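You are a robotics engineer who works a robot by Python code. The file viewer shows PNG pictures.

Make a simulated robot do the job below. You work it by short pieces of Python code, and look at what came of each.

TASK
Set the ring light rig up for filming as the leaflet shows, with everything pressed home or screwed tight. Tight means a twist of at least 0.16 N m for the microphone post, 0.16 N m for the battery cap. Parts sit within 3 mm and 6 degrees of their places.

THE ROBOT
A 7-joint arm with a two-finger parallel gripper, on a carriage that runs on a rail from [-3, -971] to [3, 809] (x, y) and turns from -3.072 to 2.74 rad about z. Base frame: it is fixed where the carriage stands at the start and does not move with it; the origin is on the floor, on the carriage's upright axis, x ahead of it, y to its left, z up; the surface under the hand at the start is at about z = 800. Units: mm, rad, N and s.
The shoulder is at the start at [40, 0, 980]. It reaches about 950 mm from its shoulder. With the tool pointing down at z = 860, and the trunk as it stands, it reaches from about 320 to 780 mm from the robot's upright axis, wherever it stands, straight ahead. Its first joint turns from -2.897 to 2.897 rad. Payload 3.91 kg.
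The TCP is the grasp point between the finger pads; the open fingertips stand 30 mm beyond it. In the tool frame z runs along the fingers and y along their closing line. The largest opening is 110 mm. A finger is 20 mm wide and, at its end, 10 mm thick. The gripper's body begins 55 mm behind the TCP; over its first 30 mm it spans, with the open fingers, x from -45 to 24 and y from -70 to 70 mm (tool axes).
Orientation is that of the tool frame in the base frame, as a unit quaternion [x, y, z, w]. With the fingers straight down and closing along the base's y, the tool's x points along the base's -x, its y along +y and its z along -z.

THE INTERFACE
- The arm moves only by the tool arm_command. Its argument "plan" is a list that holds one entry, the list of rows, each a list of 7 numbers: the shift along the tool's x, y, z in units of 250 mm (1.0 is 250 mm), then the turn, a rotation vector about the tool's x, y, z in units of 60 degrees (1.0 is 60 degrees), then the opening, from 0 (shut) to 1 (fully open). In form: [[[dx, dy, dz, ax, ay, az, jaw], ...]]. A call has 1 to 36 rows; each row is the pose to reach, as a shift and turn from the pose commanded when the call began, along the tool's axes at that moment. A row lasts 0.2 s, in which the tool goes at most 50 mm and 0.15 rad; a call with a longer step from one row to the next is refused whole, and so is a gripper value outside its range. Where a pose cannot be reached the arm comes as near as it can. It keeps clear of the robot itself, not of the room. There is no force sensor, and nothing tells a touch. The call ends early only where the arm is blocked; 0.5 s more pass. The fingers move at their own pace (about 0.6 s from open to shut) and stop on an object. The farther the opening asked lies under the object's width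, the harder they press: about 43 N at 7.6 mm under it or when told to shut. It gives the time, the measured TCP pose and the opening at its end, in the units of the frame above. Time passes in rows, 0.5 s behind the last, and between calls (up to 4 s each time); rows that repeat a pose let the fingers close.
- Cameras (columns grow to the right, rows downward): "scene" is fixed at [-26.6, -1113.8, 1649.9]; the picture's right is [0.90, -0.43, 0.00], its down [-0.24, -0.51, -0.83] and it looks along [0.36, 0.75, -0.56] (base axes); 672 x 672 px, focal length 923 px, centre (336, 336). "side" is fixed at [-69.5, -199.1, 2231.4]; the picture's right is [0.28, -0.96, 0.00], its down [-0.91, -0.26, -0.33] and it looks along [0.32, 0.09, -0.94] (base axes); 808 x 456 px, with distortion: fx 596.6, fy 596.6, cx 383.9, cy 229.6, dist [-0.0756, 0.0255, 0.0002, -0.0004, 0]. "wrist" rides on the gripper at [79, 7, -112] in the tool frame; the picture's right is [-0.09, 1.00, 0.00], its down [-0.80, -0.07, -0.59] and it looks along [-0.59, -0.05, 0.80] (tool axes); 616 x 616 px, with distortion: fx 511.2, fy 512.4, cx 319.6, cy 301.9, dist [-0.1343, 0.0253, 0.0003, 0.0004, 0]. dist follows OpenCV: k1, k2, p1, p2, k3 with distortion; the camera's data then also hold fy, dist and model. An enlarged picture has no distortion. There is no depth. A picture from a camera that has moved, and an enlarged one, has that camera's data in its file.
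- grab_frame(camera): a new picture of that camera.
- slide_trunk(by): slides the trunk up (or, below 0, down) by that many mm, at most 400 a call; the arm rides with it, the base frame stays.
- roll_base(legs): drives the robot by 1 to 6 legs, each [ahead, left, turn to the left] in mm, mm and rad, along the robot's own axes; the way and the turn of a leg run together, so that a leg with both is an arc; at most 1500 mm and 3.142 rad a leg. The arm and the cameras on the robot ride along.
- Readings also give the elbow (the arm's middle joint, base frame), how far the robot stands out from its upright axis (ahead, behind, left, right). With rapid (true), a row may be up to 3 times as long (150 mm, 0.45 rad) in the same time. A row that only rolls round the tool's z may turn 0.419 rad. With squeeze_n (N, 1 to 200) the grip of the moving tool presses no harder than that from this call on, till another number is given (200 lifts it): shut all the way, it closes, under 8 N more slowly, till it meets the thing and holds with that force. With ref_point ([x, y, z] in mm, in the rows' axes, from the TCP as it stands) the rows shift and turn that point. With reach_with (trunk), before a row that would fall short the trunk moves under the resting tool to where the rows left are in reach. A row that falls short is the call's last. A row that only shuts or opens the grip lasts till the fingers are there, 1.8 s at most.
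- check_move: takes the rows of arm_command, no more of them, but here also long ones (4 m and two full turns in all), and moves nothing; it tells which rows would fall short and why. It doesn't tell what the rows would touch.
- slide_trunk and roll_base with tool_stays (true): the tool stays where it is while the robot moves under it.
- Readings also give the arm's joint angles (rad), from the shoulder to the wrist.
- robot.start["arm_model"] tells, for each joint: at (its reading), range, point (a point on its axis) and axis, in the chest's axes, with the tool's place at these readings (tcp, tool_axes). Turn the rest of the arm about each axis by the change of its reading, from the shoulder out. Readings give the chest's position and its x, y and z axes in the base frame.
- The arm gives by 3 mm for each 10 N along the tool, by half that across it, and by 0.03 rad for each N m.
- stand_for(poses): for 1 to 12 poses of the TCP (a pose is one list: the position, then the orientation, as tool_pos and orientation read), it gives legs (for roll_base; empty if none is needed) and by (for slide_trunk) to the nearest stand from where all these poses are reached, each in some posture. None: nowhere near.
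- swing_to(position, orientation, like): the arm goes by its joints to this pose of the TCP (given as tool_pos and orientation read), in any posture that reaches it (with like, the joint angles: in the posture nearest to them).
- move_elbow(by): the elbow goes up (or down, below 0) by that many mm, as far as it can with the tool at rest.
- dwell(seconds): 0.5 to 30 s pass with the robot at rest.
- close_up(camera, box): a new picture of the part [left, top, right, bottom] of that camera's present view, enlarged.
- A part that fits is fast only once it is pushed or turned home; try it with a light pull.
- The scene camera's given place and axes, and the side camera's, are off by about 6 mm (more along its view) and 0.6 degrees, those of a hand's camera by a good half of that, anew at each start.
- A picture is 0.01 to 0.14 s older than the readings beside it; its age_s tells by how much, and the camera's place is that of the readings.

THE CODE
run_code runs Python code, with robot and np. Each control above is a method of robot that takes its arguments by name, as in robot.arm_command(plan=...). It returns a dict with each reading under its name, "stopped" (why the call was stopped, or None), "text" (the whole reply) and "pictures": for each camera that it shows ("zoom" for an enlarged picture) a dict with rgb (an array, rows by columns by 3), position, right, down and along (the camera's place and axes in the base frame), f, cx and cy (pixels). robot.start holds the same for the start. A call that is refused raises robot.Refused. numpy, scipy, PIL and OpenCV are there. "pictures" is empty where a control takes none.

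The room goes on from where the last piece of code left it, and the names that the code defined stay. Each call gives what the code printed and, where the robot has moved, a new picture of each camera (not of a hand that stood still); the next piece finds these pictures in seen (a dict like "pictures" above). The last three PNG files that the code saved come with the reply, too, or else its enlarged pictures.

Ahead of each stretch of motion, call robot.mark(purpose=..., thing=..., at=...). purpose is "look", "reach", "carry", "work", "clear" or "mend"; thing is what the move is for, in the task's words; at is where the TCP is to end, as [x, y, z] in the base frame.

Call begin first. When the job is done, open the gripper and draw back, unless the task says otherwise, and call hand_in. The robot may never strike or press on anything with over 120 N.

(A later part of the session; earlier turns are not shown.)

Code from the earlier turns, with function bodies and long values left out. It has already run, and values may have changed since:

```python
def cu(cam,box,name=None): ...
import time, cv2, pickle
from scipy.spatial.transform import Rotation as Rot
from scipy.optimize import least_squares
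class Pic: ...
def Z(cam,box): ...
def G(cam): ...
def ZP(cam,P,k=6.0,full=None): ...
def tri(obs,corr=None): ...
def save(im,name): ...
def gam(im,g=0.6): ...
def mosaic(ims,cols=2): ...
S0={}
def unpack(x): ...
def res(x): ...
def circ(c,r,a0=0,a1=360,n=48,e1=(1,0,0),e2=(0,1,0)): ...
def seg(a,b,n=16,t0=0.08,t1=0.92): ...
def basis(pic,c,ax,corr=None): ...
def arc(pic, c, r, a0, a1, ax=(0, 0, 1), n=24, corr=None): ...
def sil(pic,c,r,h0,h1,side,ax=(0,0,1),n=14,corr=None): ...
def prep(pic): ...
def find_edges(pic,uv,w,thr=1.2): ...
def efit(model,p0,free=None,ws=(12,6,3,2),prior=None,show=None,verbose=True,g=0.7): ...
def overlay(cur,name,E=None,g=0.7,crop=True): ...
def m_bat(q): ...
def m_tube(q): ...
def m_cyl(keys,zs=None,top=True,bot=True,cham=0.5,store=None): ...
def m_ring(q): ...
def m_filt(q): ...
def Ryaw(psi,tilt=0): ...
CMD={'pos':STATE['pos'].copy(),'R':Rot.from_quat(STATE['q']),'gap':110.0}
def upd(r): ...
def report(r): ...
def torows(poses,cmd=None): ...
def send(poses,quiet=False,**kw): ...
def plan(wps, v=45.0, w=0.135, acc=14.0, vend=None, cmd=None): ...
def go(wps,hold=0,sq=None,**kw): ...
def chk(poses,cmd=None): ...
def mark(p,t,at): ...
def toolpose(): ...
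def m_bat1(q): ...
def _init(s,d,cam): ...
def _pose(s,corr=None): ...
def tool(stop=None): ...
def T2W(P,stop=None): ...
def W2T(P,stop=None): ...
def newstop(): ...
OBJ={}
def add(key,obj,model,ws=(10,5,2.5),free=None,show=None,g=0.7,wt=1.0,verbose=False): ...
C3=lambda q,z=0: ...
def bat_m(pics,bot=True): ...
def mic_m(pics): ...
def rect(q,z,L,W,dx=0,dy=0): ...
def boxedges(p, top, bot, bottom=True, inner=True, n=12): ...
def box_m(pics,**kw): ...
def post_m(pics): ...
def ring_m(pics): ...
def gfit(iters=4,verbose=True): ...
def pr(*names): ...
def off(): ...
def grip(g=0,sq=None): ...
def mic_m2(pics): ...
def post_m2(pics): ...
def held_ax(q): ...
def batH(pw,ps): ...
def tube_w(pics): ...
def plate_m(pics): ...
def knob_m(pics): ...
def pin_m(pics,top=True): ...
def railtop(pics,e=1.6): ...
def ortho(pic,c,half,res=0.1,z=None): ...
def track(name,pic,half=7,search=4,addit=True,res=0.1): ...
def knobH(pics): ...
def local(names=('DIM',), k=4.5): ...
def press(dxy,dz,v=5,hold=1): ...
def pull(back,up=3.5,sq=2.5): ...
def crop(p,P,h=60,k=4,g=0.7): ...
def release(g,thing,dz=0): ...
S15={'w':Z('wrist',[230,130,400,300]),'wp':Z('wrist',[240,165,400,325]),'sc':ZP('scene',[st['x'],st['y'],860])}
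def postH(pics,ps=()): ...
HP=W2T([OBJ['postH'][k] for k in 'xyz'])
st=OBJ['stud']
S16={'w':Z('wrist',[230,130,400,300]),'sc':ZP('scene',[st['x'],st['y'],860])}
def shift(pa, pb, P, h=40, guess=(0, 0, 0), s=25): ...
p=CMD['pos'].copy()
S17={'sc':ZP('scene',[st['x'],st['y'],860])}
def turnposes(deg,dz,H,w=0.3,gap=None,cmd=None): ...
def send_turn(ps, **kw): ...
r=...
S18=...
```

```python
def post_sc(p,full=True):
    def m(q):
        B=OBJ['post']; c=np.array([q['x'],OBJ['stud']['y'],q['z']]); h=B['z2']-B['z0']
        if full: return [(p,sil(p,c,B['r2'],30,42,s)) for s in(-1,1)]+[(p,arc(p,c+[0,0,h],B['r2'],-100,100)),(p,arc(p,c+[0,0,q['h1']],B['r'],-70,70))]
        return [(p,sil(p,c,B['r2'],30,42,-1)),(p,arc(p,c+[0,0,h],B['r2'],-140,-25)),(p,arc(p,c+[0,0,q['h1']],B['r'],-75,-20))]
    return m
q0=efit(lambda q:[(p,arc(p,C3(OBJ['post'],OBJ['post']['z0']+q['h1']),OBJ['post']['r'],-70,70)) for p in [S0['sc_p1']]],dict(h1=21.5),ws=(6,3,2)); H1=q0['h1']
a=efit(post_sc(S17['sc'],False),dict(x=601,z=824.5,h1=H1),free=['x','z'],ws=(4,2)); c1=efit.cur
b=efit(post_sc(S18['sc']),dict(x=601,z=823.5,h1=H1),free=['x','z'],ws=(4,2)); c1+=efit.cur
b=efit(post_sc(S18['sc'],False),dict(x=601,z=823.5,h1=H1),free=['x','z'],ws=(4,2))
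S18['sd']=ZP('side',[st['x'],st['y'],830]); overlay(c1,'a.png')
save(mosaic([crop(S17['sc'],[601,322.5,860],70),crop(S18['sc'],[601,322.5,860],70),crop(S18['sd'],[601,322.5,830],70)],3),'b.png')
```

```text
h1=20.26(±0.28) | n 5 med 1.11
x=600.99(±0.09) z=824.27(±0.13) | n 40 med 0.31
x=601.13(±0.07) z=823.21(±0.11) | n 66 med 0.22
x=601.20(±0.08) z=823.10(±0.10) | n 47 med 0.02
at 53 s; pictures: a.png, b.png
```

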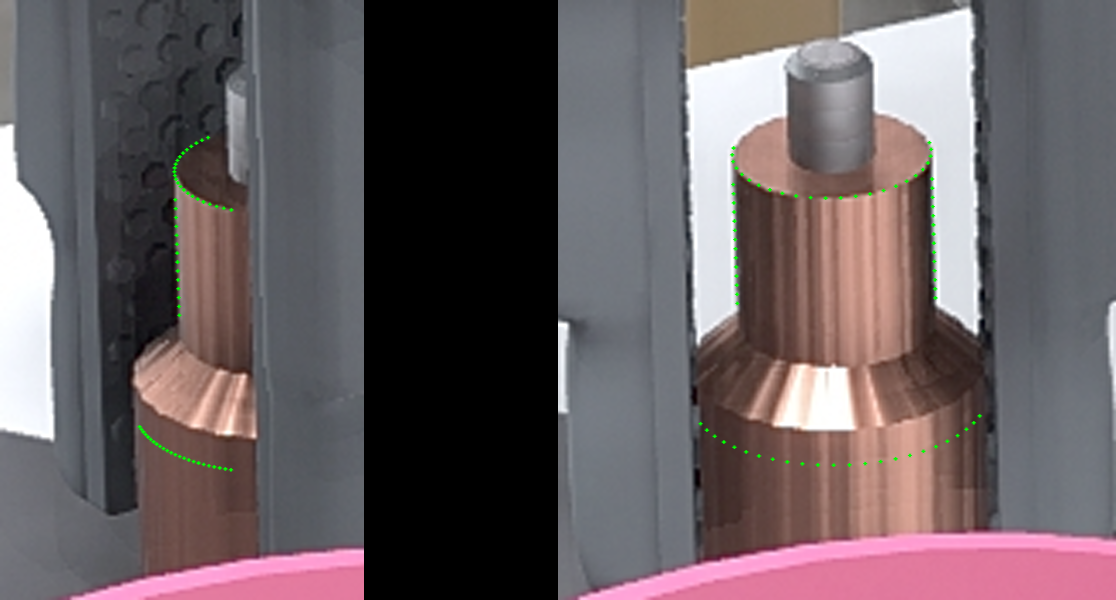

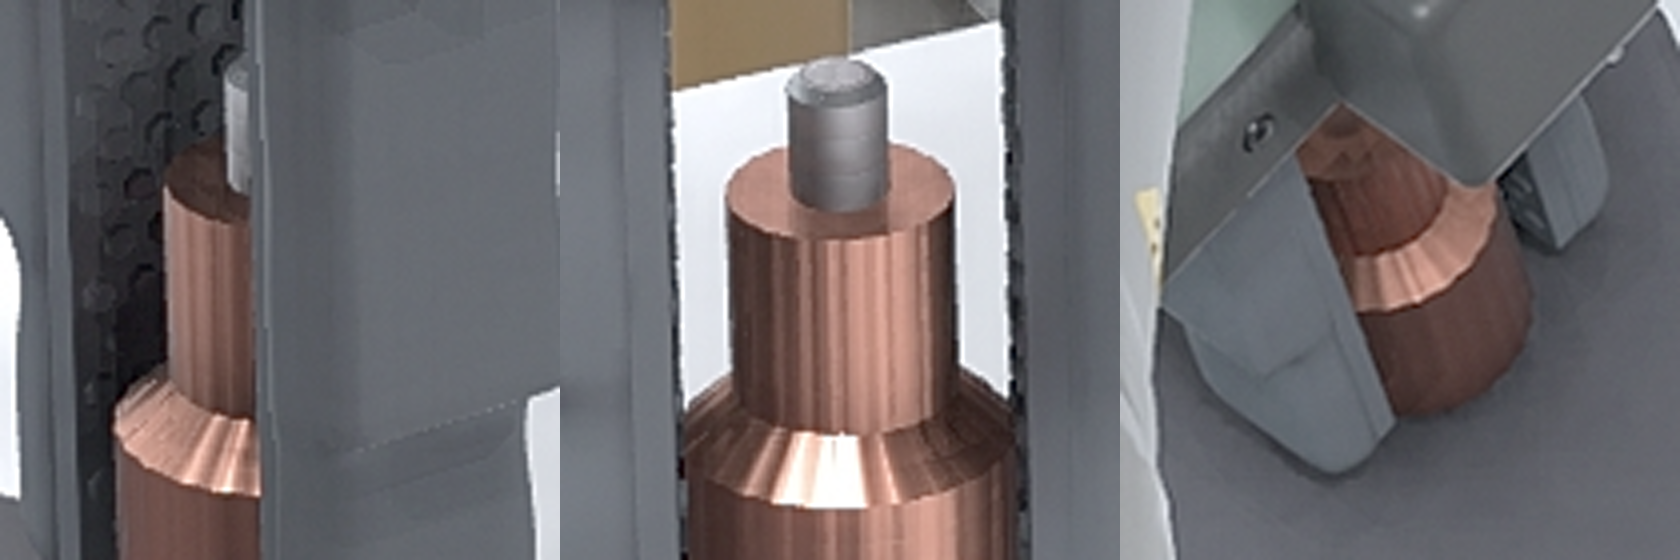

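```python
def yaw_of(R): x=-R.apply([1,0,0]); return np.degrees(np.arctan2(x[1],x[0]))
def state_after(ps): return dict(pos=np.array(ps[-1][0]),R=ps[-1][1],gap=ps[-1][2])
def regrip(c,zc,deg,opening,pre=None):
    ps=pre or []; s=state_after(ps) if ps else dict(CMD)
    ps=ps+[(s['pos'],s['R'],opening)]; s=state_after(ps); s['pos']=np.array([c[0],c[1],zc])
    ps+=turnposes(deg,0,(0,0),w=0.4,cmd=s); ps+=[(ps[-1][0],ps[-1][1],0)]
    return send_turn(ps)
cP=CMD['pos']+CMD['R'].apply([HP[0],HP[1],0]); print(cP,yaw_of(CMD['R']))
pre=turnposes(-38,3.2,HP,w=0.3)
regrip(cP,858.5,360,40,pre); newstop()
S19={'w':Z('wrist',[240,165,400,325]),'sc':ZP('scene',[st['x'],st['y'],860])}
r=send_turn(turnposes(-360,-2.3,(0,0),w=0.36)); newstop()
S20={'w':Z('wrist',[240,165,400,325]),'sc':ZP('scene',[st['x'],st['y'],860])}
def post_sc(p):
    def m(q):
        B=OBJ['post']; c=np.array([q['x'],OBJ['stud']['y'],q['z']]); h=B['z2']-B['z0']
        return [(p,sil(p,c,B['r2'],30,42,s)) for s in(-1,1)]+[(p,arc(p,c+[0,0,h],B['r2'],-120,120,n=30))]
    return m
for S,z in((S19,823),(S20,822)): efit(post_sc(S['sc']),dict(x=601.1,z=z),ws=(5,3,2))
save(mosaic([S19['w'],S20['w']]),'a.png'); save(mosaic([crop(S['sc'],[601,322.5,860],70) for S in(S18,S19,S20)],3),'b.png')
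```

```text
[601.62 323.47 854.56] -112.0
t 59.7 pos [602.1 324.  859.1] err [0.48 0.53 0.6 ] rot mrad [-2.45  1.41  2.24] gap 26.3 j [-0.099, 1.016, 0.836, 1.197, -0.737, 1.227, -2.742] stopped None
["joints allow a turn about the tool's z of: [6.283, -0.349]"]
stop 19 tool(cam) [600.82 323.63 858.29] -cmd [-0.8   0.15 -0.21] read-cam [1.28 0.37 0.81] rot-cmd mrad [-2.63 -1.3   3.36]
t 64.1 pos [601.2 324.4 857.9] err [-0.42  0.93  1.7 ] rot mrad [ 3.35  2.97 -6.  ] gap 26.3 j [-0.777, 0.911, -0.475, 1.197, 0.417, 1.129, 2.908] stopped None
["joints allow a turn about the tool's z of: [0.175, -6.283]"]
stop 20 tool(cam) [601.58 322.48 856.7 ] -cmd [-0.05 -0.99  0.5 ] read-cam [-0.38  1.92  1.2 ] rot-cmd mrad [ 2.61  3.92 -4.52]
x=601.05(±0.09) z=823.17(±0.12) | n 43 med 0.23
x=601.08(±0.09) z=821.86(±0.12) | n 34 med 0.2
at 64 s; pictures: scene, wrist, side, a.png, b.png
```

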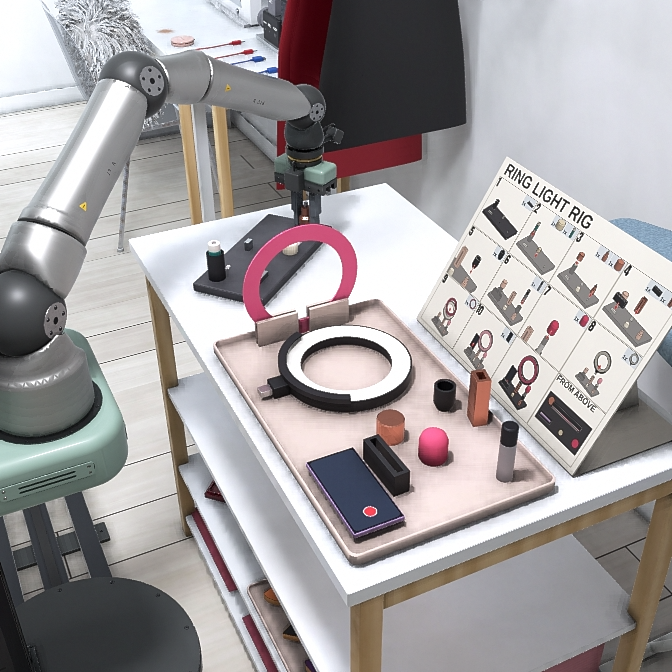

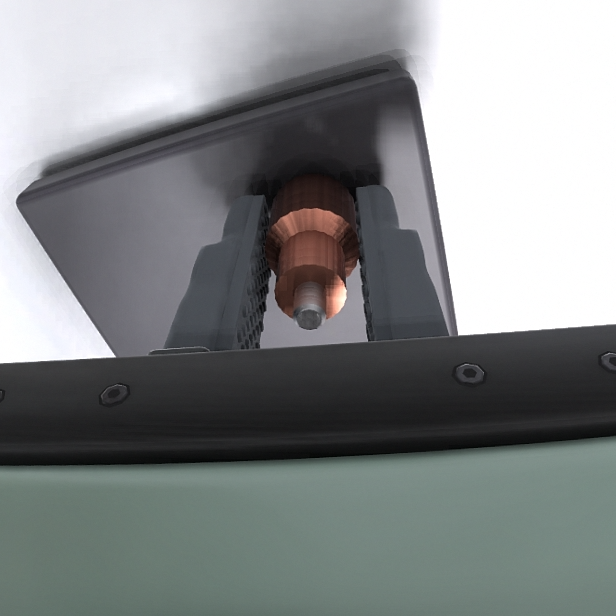

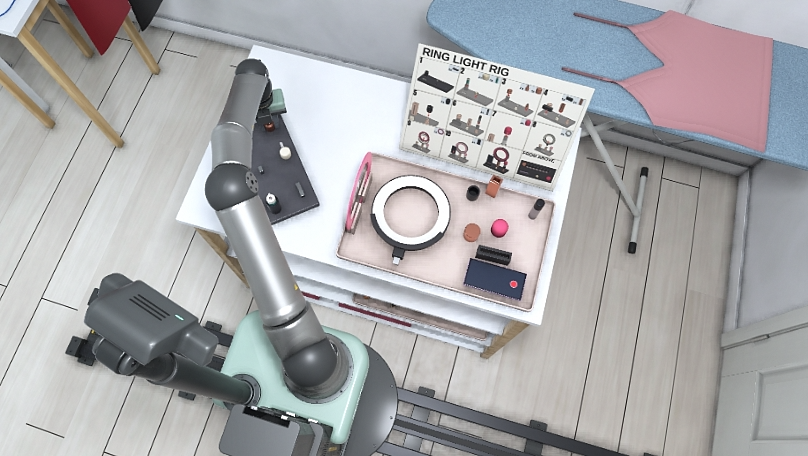

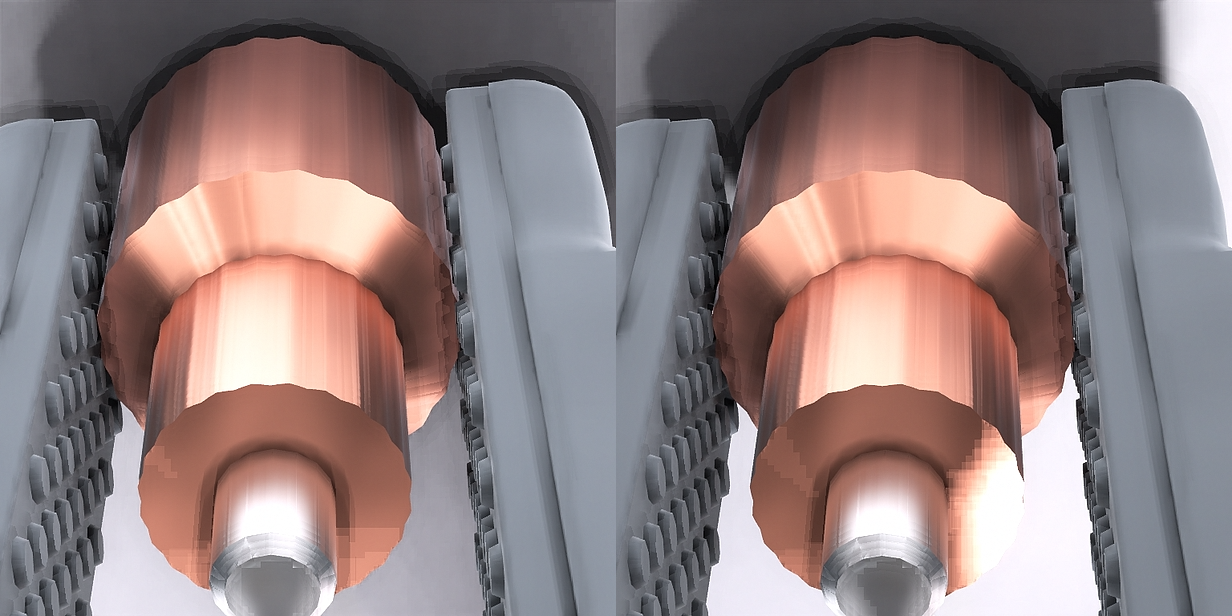

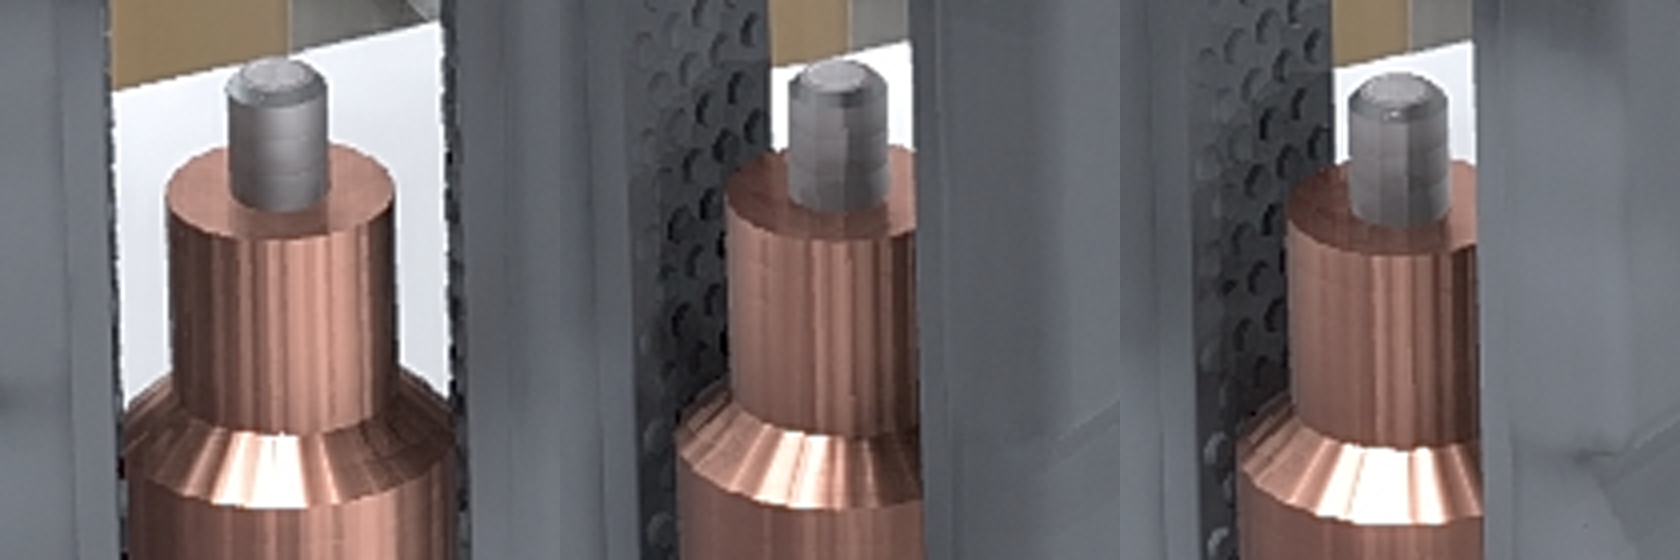

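```python
regrip(cP,857.5,360,40); newstop()
S21={'w':Z('wrist',[240,165,400,325]),'sc':ZP('scene',[st['x'],st['y'],860])}
r=send_turn(turnposes(-360,-2.3,(0,0),w=0.36)); newstop()
S22={'w':Z('wrist',[240,165,400,325]),'sc':ZP('scene',[st['x'],st['y'],860])}
for S,z in((S21,821.9),(S22,820.6)): efit(post_sc(S['sc']),dict(x=601.1,z=z),ws=(5,3,2))
save(mosaic([S21['w'],S22['w']]),'a.png'); save(mosaic([crop(S['sc'],[601,322.5,860],70) for S in(S20,S21,S22)],3),'b.png')
print(shift(S17['sc'],S22['sc'],[536,255,825],h=40),shift(S17['sc'],S22['sc'],[560,418,818],h=40))
```

```text
t 69.8 pos [600.9 324.3 858.2] err [-0.72  0.83  0.7 ] rot mrad [-1.93 -0.52  0.31] gap 26.3 j [-0.103, 1.012, 0.826, 1.201, -0.728, 1.22, -2.742] stopped None
["joints allow a turn about the tool's z of: [6.283, -0.349]"]
stop 21 tool(cam) [600.66 324.07 858.62] -cmd [-0.96  0.6   1.12] read-cam [ 0.24  0.23 -0.42] rot-cmd mrad [-2.74 -0.96 -0.22]
t 74.2 pos [601.5 323.  856.8] err [-0.12 -0.47  1.6 ] rot mrad [ 4.38 -0.9  -3.55] gap 26.3 j [-0.785, 0.909, -0.485, 1.208, 0.424, 1.119, 2.901] stopped None
["joints allow a turn about the tool's z of: [0.175, -6.283]"]
stop 22 tool(cam) [601.61 322.91 855.61] -cmd [-0.01 -0.56  0.41] read-cam [-0.11  0.09  1.19] rot-cmd mrad [ 2.91 -2.65 -4.47]
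x=601.12(±0.09) z=821.83(±0.12) | n 39 med 0.14
x=601.12(±0.10) z=820.59(±0.13) | n 34 med 0.26
(np.float64(0.07), np.float64(-0.03), 0.87) (np.float64(0.15), np.float64(-0.06), 0.99)
at 74 s; pictures: scene, wrist, side, a.png, b.png
```

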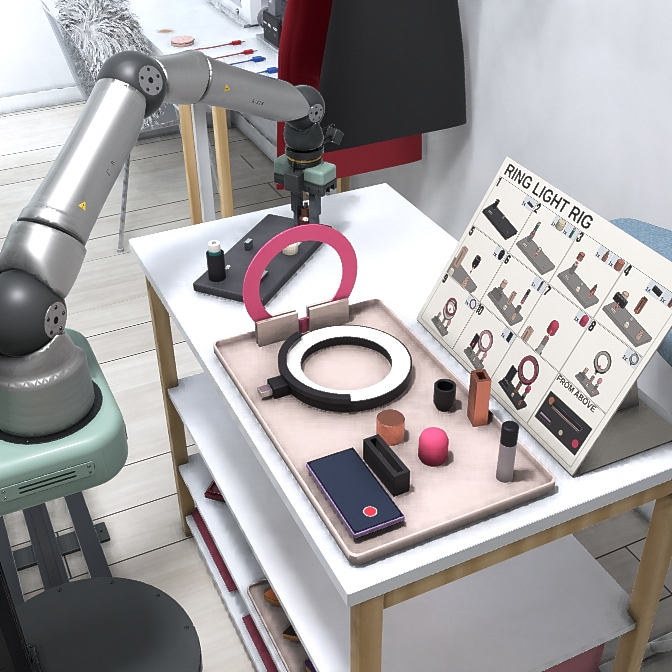

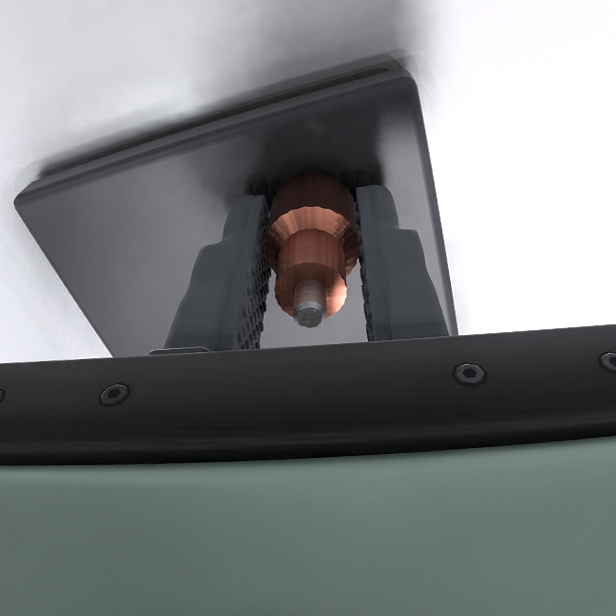

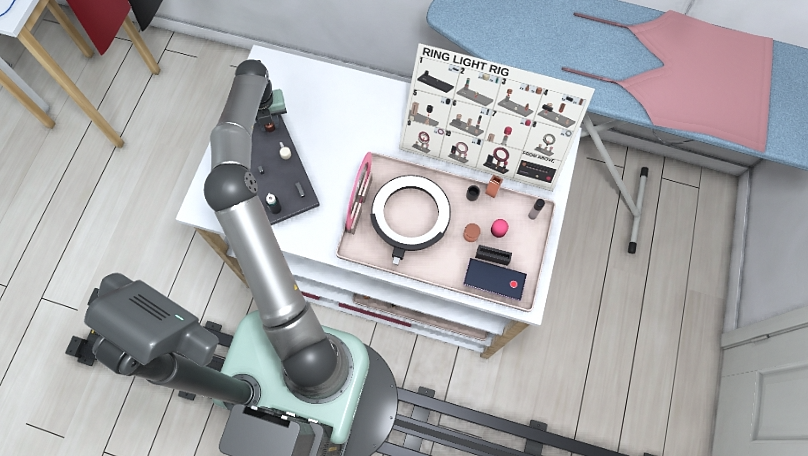

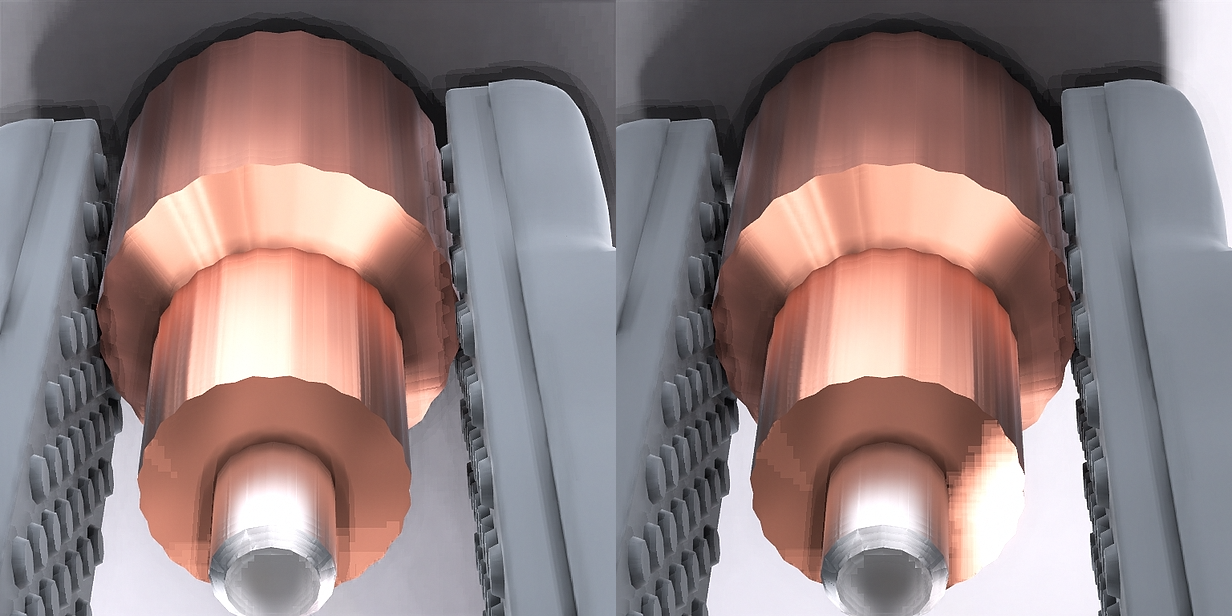

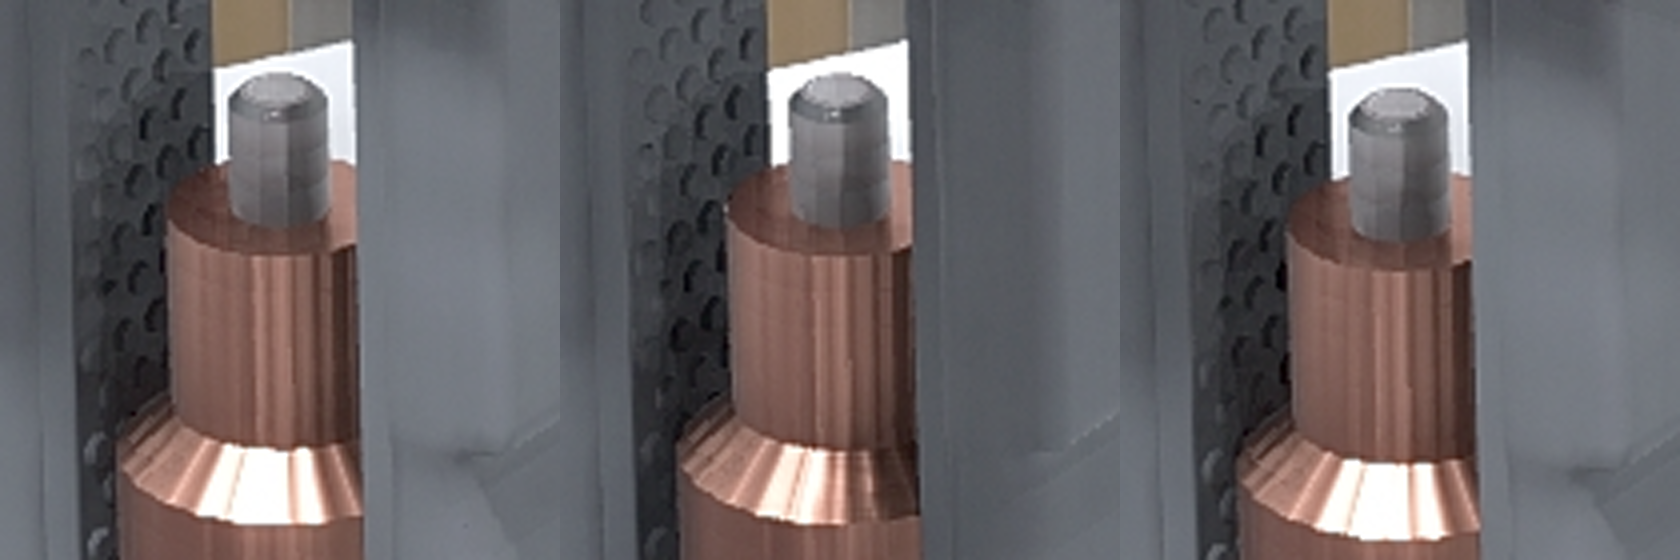

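```python
def knurl(p,c,r,a0=-65,a1=65,N=None,w=7):
    # phase (degrees, in the hand's view) of the knurl on the circle of radius r round c
    def m(q): return [(p,arc(p,[q['x'],q['y'],c[2]],q['r'],a0,a1,n=130))]
    q=efit(m,dict(x=c[0],y=c[1],r=r),ws=(25,12,w),verbose=False,prior={'r':(r,0.02)}); P=m(q)[0][1]; uv=p.proj(P); e,n,ok=find_edges(p,uv,w)
    d=((e-uv)*n).sum(1); a=np.radians(np.linspace(a0,a1,130)); d=d-np.polyval(np.polyfit(a[ok],d[ok],4),a)
    f=lambda k:(np.clip(d,-3,3)*np.exp(1j*k*a))[ok].mean()
    if N is None: print({k:round(abs(f(k)),2) for k in range(16,36,2)}); return
    return round(np.degrees(np.angle(f(N)))/N,2),round(abs(f(N)),2)
knurl(S22['w'],[601,322.6,820.6],13.5)
for S,s_,z in((S19,19,823.2),(S20,20,821.9),(S21,21,821.9),(S22,22,820.6)): print(knurl(S['w'],T2W([0,0,35.5],s_),13.5,N=24))
```

```text
{16: np.float64(0.03), 18: np.float64(0.08), 20: np.float64(0.17), 22: np.float64(0.22), 24: np.float64(0.77), 26: np.float64(0.3), 28: np.float64(0.15), 30: np.float64(0.04), 32: np.float64(0.03), 34: np.float64(0.05)}
(np.float64(3.22), np.float64(0.76))
(np.float64(3.82), np.float64(0.78))
(np.float64(2.84), np.float64(0.76))
(np.float64(3.39), np.float64(0.77))
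at 74 s; pictures: none, as the robot has not moved
```

```python
def probe(zb=35.5,r=13.5,box=[240,165,400,325],ref=None,refP=([536,255,825],[560,418,818])):
    w=Z('wrist',box); k=knurl(w,T2W([0,0,zb]),r,N=24); sc=Z('scene',REFBOX); return w,sc,k,[tuple(map(float,shift(REFSC,sc,P,h=30))) for P in refP]
REFBOX=[190,190,330,330]; REFSC=Z('scene',REFBOX); RP=([386,229,875],[473,299,835])
regrip(cP,856.5,300,40); newstop(); w,sc,k0,m=probe(refP=RP); print(k0,m); W=[w]
for d in (127.5,37.5,37.5,37.5,37.5):
    send_turn(turnposes(-d,-d/360*1.3-(0.7 if d>100 else 0),(0,0),w=0.3)); newstop(); w,sc,k,m=probe(refP=RP); W.append(w)
    dk=(k[0]-k0[0]+7.5)%15-7.5; print('turned',d,'knurl',k,'change',round(dk,2),'plate',m); k0=k
    if abs(dk)>1.5 or max(abs(a[0]) for a in m)>1.0: break
S23={'sc':ZP('scene',[st['x'],st['y'],860])}; efit(post_sc(S23['sc']),dict(x=601.1,z=820),ws=(5,3,2)); save(mosaic(W[-2:]),'a.png'); save(S23['sc'],'b.png'); print(yaw_of(CMD['R']))
```

```text
t 79.5 pos [602.  323.2 856.7] err [ 0.38 -0.27  0.2 ] rot mrad [-3.34  2.97 -2.24] gap 26.1 j [-0.188, 0.953, 0.635, 1.194, -0.553, 1.168, -1.784] stopped None
["joints allow a turn about the tool's z of: [5.411, -1.396]"]
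stop 23 tool(cam) [601.71 321.71 856.87] -cmd [ 0.08 -1.76  0.37] read-cam [ 0.29  1.49 -0.17] rot-cmd mrad [-5.92  5.2  -2.  ]
(np.float64(2.15), np.float64(0.75)) [(-0.07, 0.02, 0.97), (0.01, -0.01, 0.99)]
t 82.0 pos [601.4 323.2 856.2] err [-0.22 -0.27  0.86] rot mrad [-0.78  3.92 -0.26] gap 26.1 j [-0.435, 0.869, 0.159, 1.201, -0.134, 1.087, 0.211] stopped None
["joints allow a turn about the tool's z of: [3.316, -3.665]"]
stop 24 tool(cam) [600.57 321.02 856.36] -cmd [-1.05 -2.45  1.02] read-cam [ 0.83  2.18 -0.16] rot-cmd mrad [ 0.06  5.8  -2.81]
turned 127.5 knurl (np.float64(3.48), np.float64(0.64)) change 1.33 plate [(-0.13, 0.05, 0.89), (0.04, -0.01, 0.99)]
t 83.3 pos [601.4 323.5 856. ] err [-0.22  0.03  0.8 ] rot mrad [-3.71  2.51  0.93] gap 26.1 j [-0.501, 0.866, 0.04, 1.201, -0.035, 1.08, 0.805] stopped None
["joints allow a turn about the tool's z of: [2.618, -4.189]"]
stop 25 tool(cam) [601.31 322.26 856.54] -cmd [-0.31 -1.21  1.34] read-cam [ 0.09  1.24 -0.54] rot-cmd mrad [-0.11  3.46  0.67]
turned 37.5 knurl (np.float64(2.84), np.float64(0.72)) change -0.64 plate [(-0.1, 0.02, 0.92), (0.03, -0.01, 0.98)]
t 84.5 pos [601.7 323.6 855.9] err [0.08 0.13 0.83] rot mrad [0.86 6.27 0.63] gap 26.1 j [-0.579, 0.869, -0.103, 1.196, 0.093, 1.086, 1.382] stopped None
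["joints allow a turn about the tool's z of: [1.92, -4.887]"]
stop 26 tool(cam) [601.59 321.73 855.54] -cmd [-0.04 -1.74  0.47] read-cam [0.11 1.87 0.36] rot-cmd mrad [2.49 4.46 3.04]
turned 37.5 knurl (np.float64(3.65), np.float64(0.79)) change 0.81 plate [(-0.05, 0.0, 0.97), (0.02, -0.01, 0.99)]
t 85.8 pos [601.9 323.6 855.7] err [0.28 0.13 0.77] rot mrad [-1.41  4.24  0.  ] gap 26.1 j [-0.658, 0.88, -0.248, 1.199, 0.216, 1.093, 1.967] stopped None
["joints allow a turn about the tool's z of: [1.222, -5.585]"]
stop 27 tool(cam) [600.16 322.7  856.22] -cmd [-1.46 -0.77  1.29] read-cam [ 1.74  0.9  -0.52] rot-cmd mrad [-0.06  2.88  1.51]
turned 37.5 knurl (np.float64(3.8), np.float64(0.93)) change 0.15 plate [(-0.02, 0.0, 0.99), (0.02, -0.01, 0.99)]
t 87.1 pos [601.9 324.2 855.3] err [0.28 0.73 0.5 ] rot mrad [ 3.59  1.77 -0.63] gap 26.1 j [-0.733, 0.897, -0.387, 1.201, 0.34, 1.107, 2.552] stopped None
["joints allow a turn about the tool's z of: [0.698, -6.283]"]
stop 28 tool(cam) [600.7  322.31 855.1 ] -cmd [-0.92 -1.16  0.3 ] read-cam [1.2  1.89 0.2 ] rot-cmd mrad [1.67 1.83 0.41]
turned 37.5 knurl (np.float64(4.04), np.float64(0.64)) change 0.24 plate [(-0.01, -0.0, 1.0), (0.0, -0.0, 1.0)]
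x=601.18(±0.06) z=819.52(±0.10) | n 58 med 0.25
-127.50000000000001
at 87 s; pictures: scene, wrist, side, a.png, b.png
```

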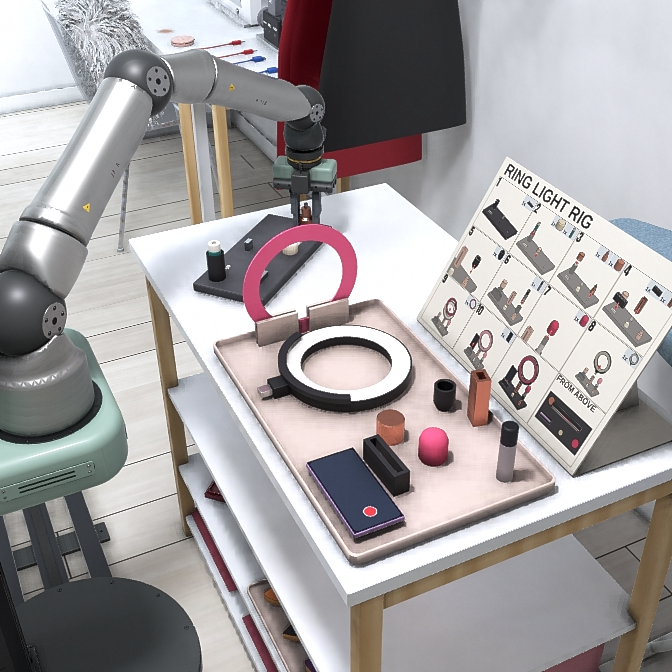

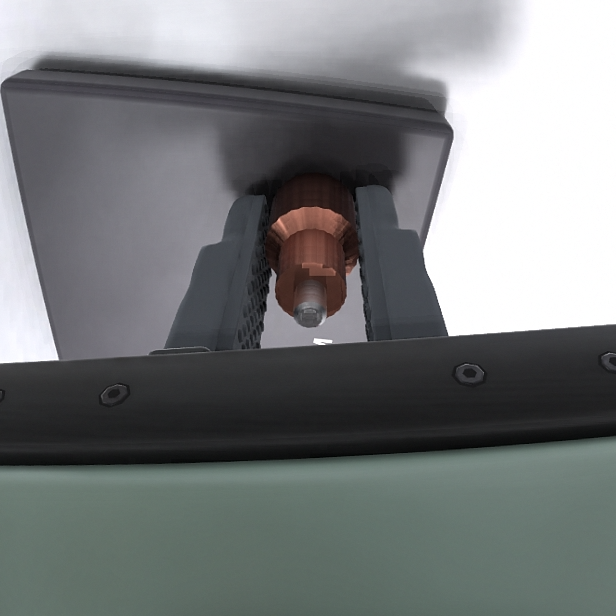

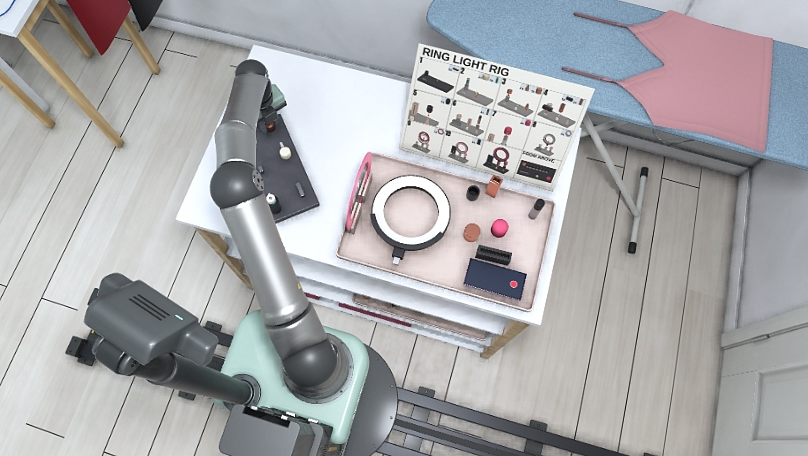

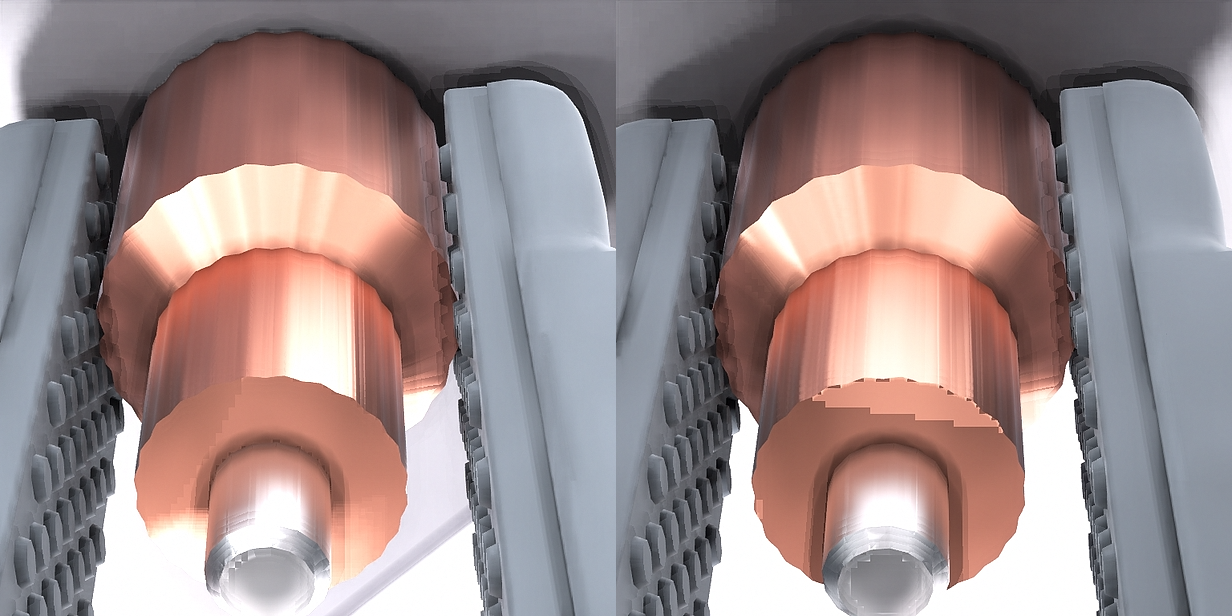

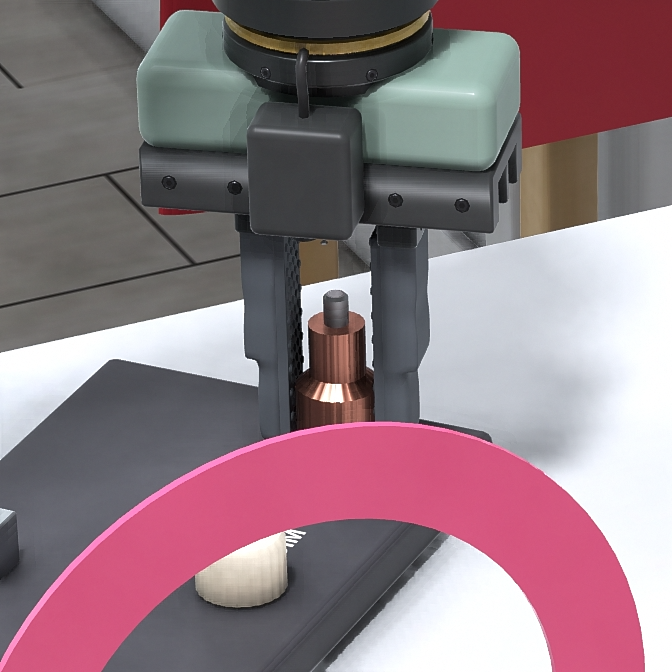

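```python
def stage(d,k0,dz=None,**kw):
    send_turn(turnposes(-d,-d/360*1.3 if dz is None else dz,(0,0),w=0.3)); newstop(); w,sc,k,m=probe(refP=RP,**kw); W.append(w)
    dk=(k[0]-k0[0]+7.5)%15-7.5; print('turned',d,'knurl',k,'change',round(dk,2),'plate',m); return k,dk,m
k0,dk,m=stage(24,k0)
S24={'sc':ZP('scene',[st['x'],st['y'],860])}; efit(post_sc(S24['sc']),dict(x=601.1,z=819.5),ws=(5,3,2)); save(mosaic(W[-2:]),'a.png')
```

```text
t 88.2 pos [601.9 324.1 855.1] err [0.28 0.63 0.39] rot mrad [ 5.32  3.41 -2.61] gap 26.1 j [-0.778, 0.913, -0.475, 1.204, 0.419, 1.119, 2.927] stopped None
["joints allow a turn about the tool's z of: [0.175, -6.283]"]
stop 29 tool(cam) [601.01 322.73 855.3 ] -cmd [-0.61 -0.74  0.59] read-cam [ 0.89  1.37 -0.2 ] rot-cmd mrad [ 2.95  1.3  -1.86]
turned 24 knurl (np.float64(4.19), np.float64(0.69)) change 0.15 plate [(-0.02, -0.0, 1.0), (0.01, -0.0, 1.0)]
x=601.17(±0.09) z=819.49(±0.12) | n 33 med 0.04
at 88 s; pictures: scene, wrist, side, a.png
```

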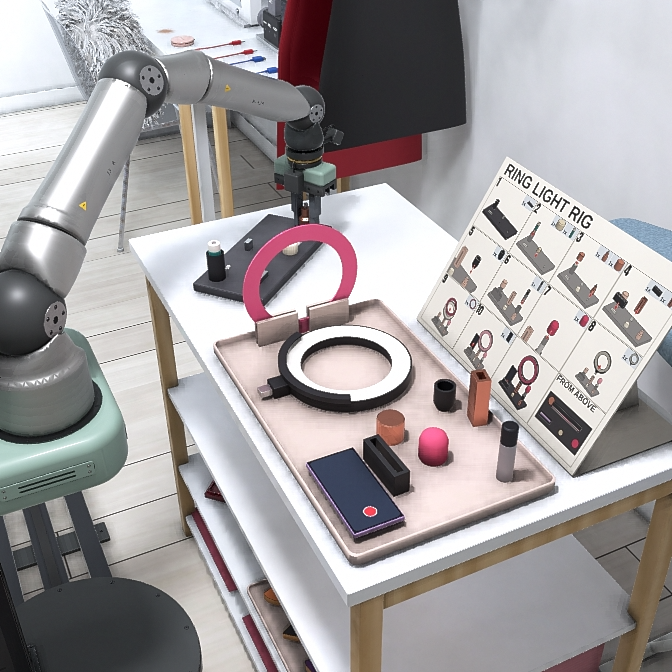

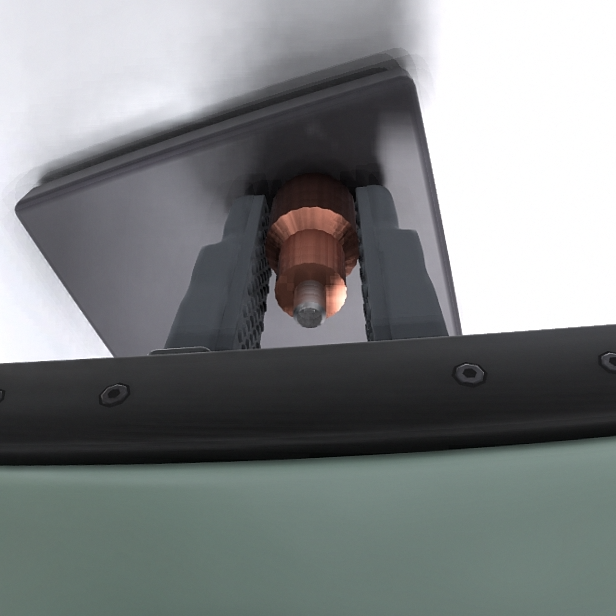

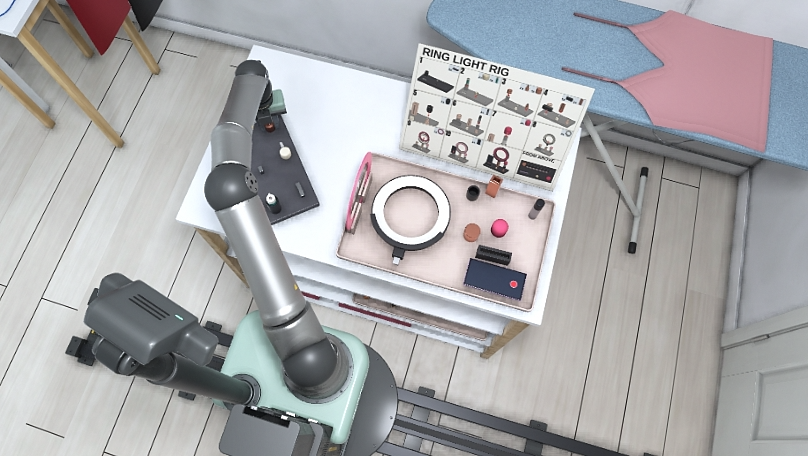

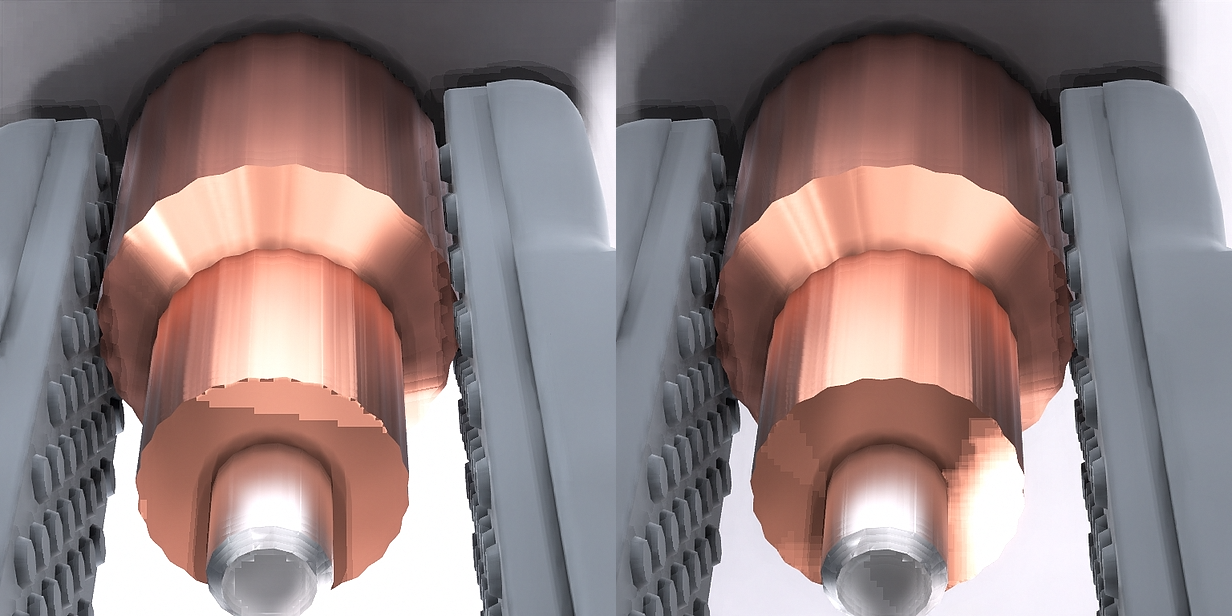

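```python
regrip(cP,855.8,240,40); newstop(); w,sc,k0,m=probe(refP=RP); print(k0,m); W=[w]
for d in (67.5,37.5,37.5,37.5,52.5):
    k0,dk,m=stage(d,k0,dz=-0.8 if d>60 else None)
    S24={'sc':ZP('scene',[st['x'],st['y'],860])}; efit(post_sc(S24['sc']),dict(x=601.1,z=819.3),ws=(4,2))
    if abs(dk)>1.8 or max(abs(a[0]) for a in m)>1.0: break
save(mosaic(W[-2:]),'a.png'); print(yaw_of(CMD['R']))
```

```text
t 92.9 pos [600.7 321.9 855.9] err [-0.92 -1.57  0.1 ] rot mrad [2.87 2.79 3.55] gap 26.2 j [-0.295, 0.899, 0.412, 1.208, -0.354, 1.107, -0.822] stopped None
["joints allow a turn about the tool's z of: [4.363, -2.443]"]
stop 30 tool(cam) [601.57 321.89 856.66] -cmd [-0.05 -1.58  0.86] read-cam [-0.87  0.01 -0.76] rot-cmd mrad [3.38 0.8  5.6 ]
(np.float64(3.15), np.float64(0.73)) [(-0.13, 0.06, 0.9), (0.04, -0.03, 0.99)]
t 94.4 pos [599.9 322.6 856.1] err [-1.72 -0.87  1.1 ] rot mrad [-0.73  3.93  5.53] gap 26.7 j [-0.438, 0.869, 0.154, 1.203, -0.133, 1.082, 0.229] stopped None
["joints allow a turn about the tool's z of: [3.316, -3.665]"]
stop 31 tool(cam) [600.84 322.59 855.44] -cmd [-0.78 -0.88  0.44] read-cam [-0.94  0.01  0.66] rot-cmd mrad [0.32 3.43 5.55]
turned 67.5 knurl (np.float64(5.25), np.float64(0.8)) change 2.1 plate [(-0.12, 0.05, 0.89), (0.04, -0.02, 0.98)]
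x=601.14(±0.09) z=819.41(±0.16) | n 32 med 0.13
20.999999999999964
at 94 s; pictures: scene, wrist, side, a.png
```

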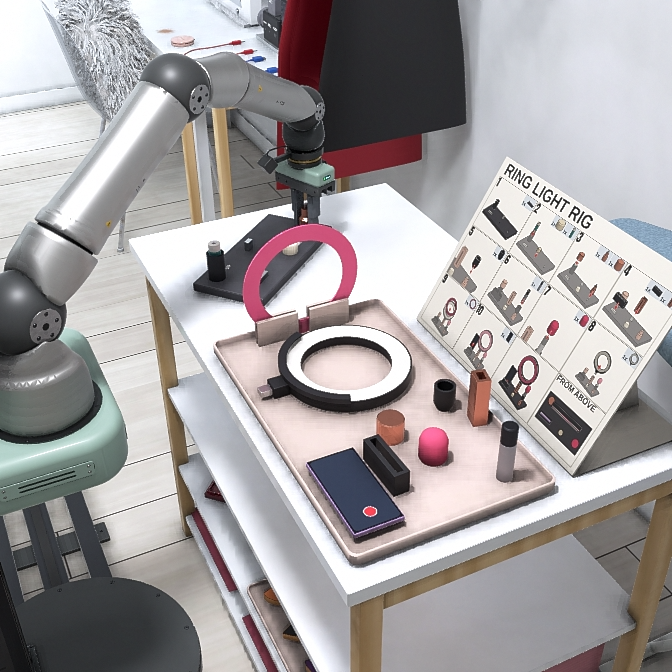

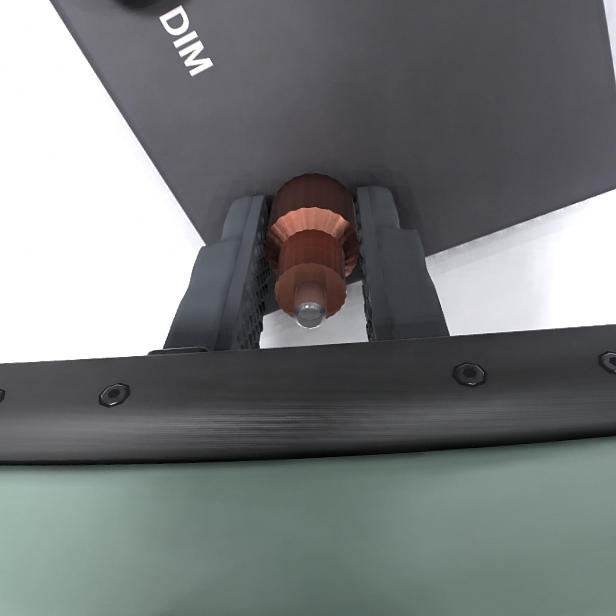

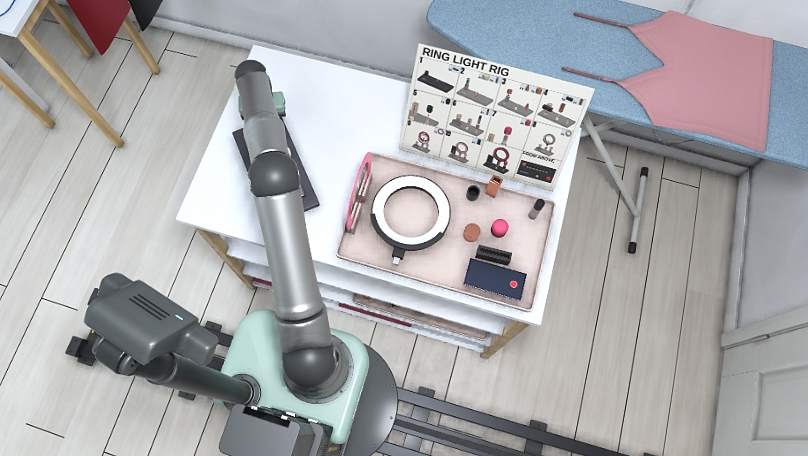

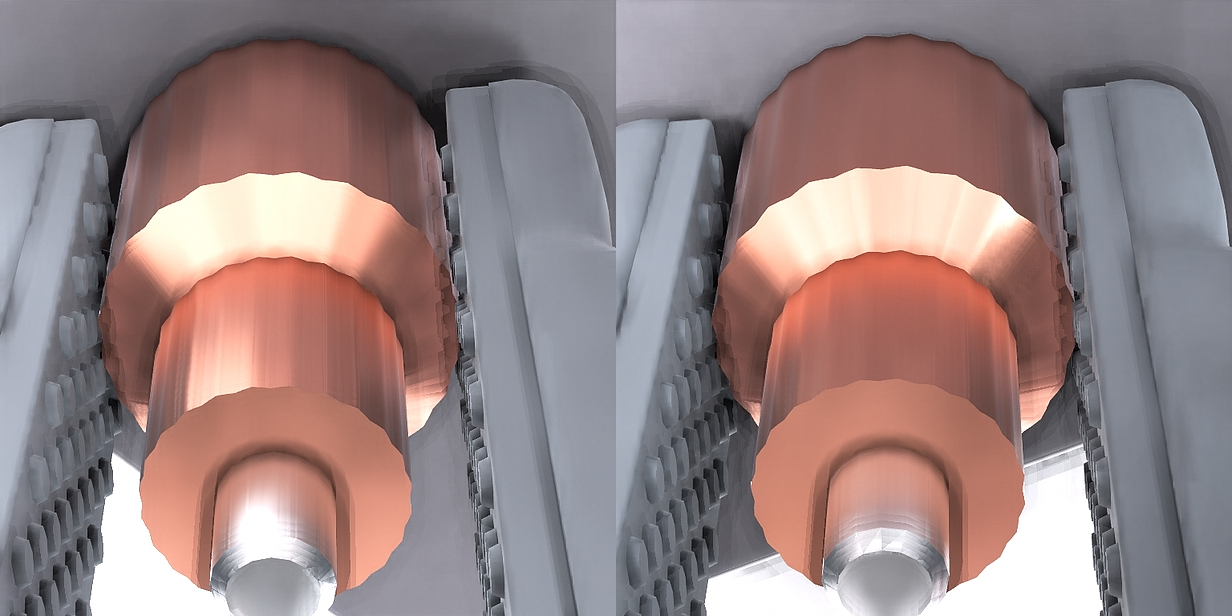

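```python
ps=turnposes(-8,0,(0,0),w=0.07); ps=[(CMD['pos'],CMD['R'],0)]+ps
send_turn(ps,squeeze_n=16); newstop(); w,sc,k,m=probe(refP=RP); W.append(w); print(k,k0,(k[0]-k0[0])%15,m); k0=k
save(mosaic(W[-2:]),'a.png')
```

```text
t 95.7 pos [602.1 324.1 856. ] err [0.48 0.63 1.  ] rot mrad [-0.23  1.99  1.71] gap 26.5 j [-0.454, 0.867, 0.122, 1.201, -0.105, 1.079, 0.354] stopped None
["joints allow a turn about the tool's z of: [3.142, -3.84]"]
stop 32 tool(cam) [601.72 322.79 854.65] -cmd [ 0.1  -0.68 -0.35] read-cam [0.38 1.31 1.35] rot-cmd mrad [2.84 4.87 2.57]
(np.float64(-4.04), np.float64(0.76)) (np.float64(5.25), np.float64(0.8)) 5.710000000000001 [(-0.12, 0.06, 0.89), (0.05, -0.02, 0.98)]
at 96 s; pictures: scene, wrist, side, a.png
```

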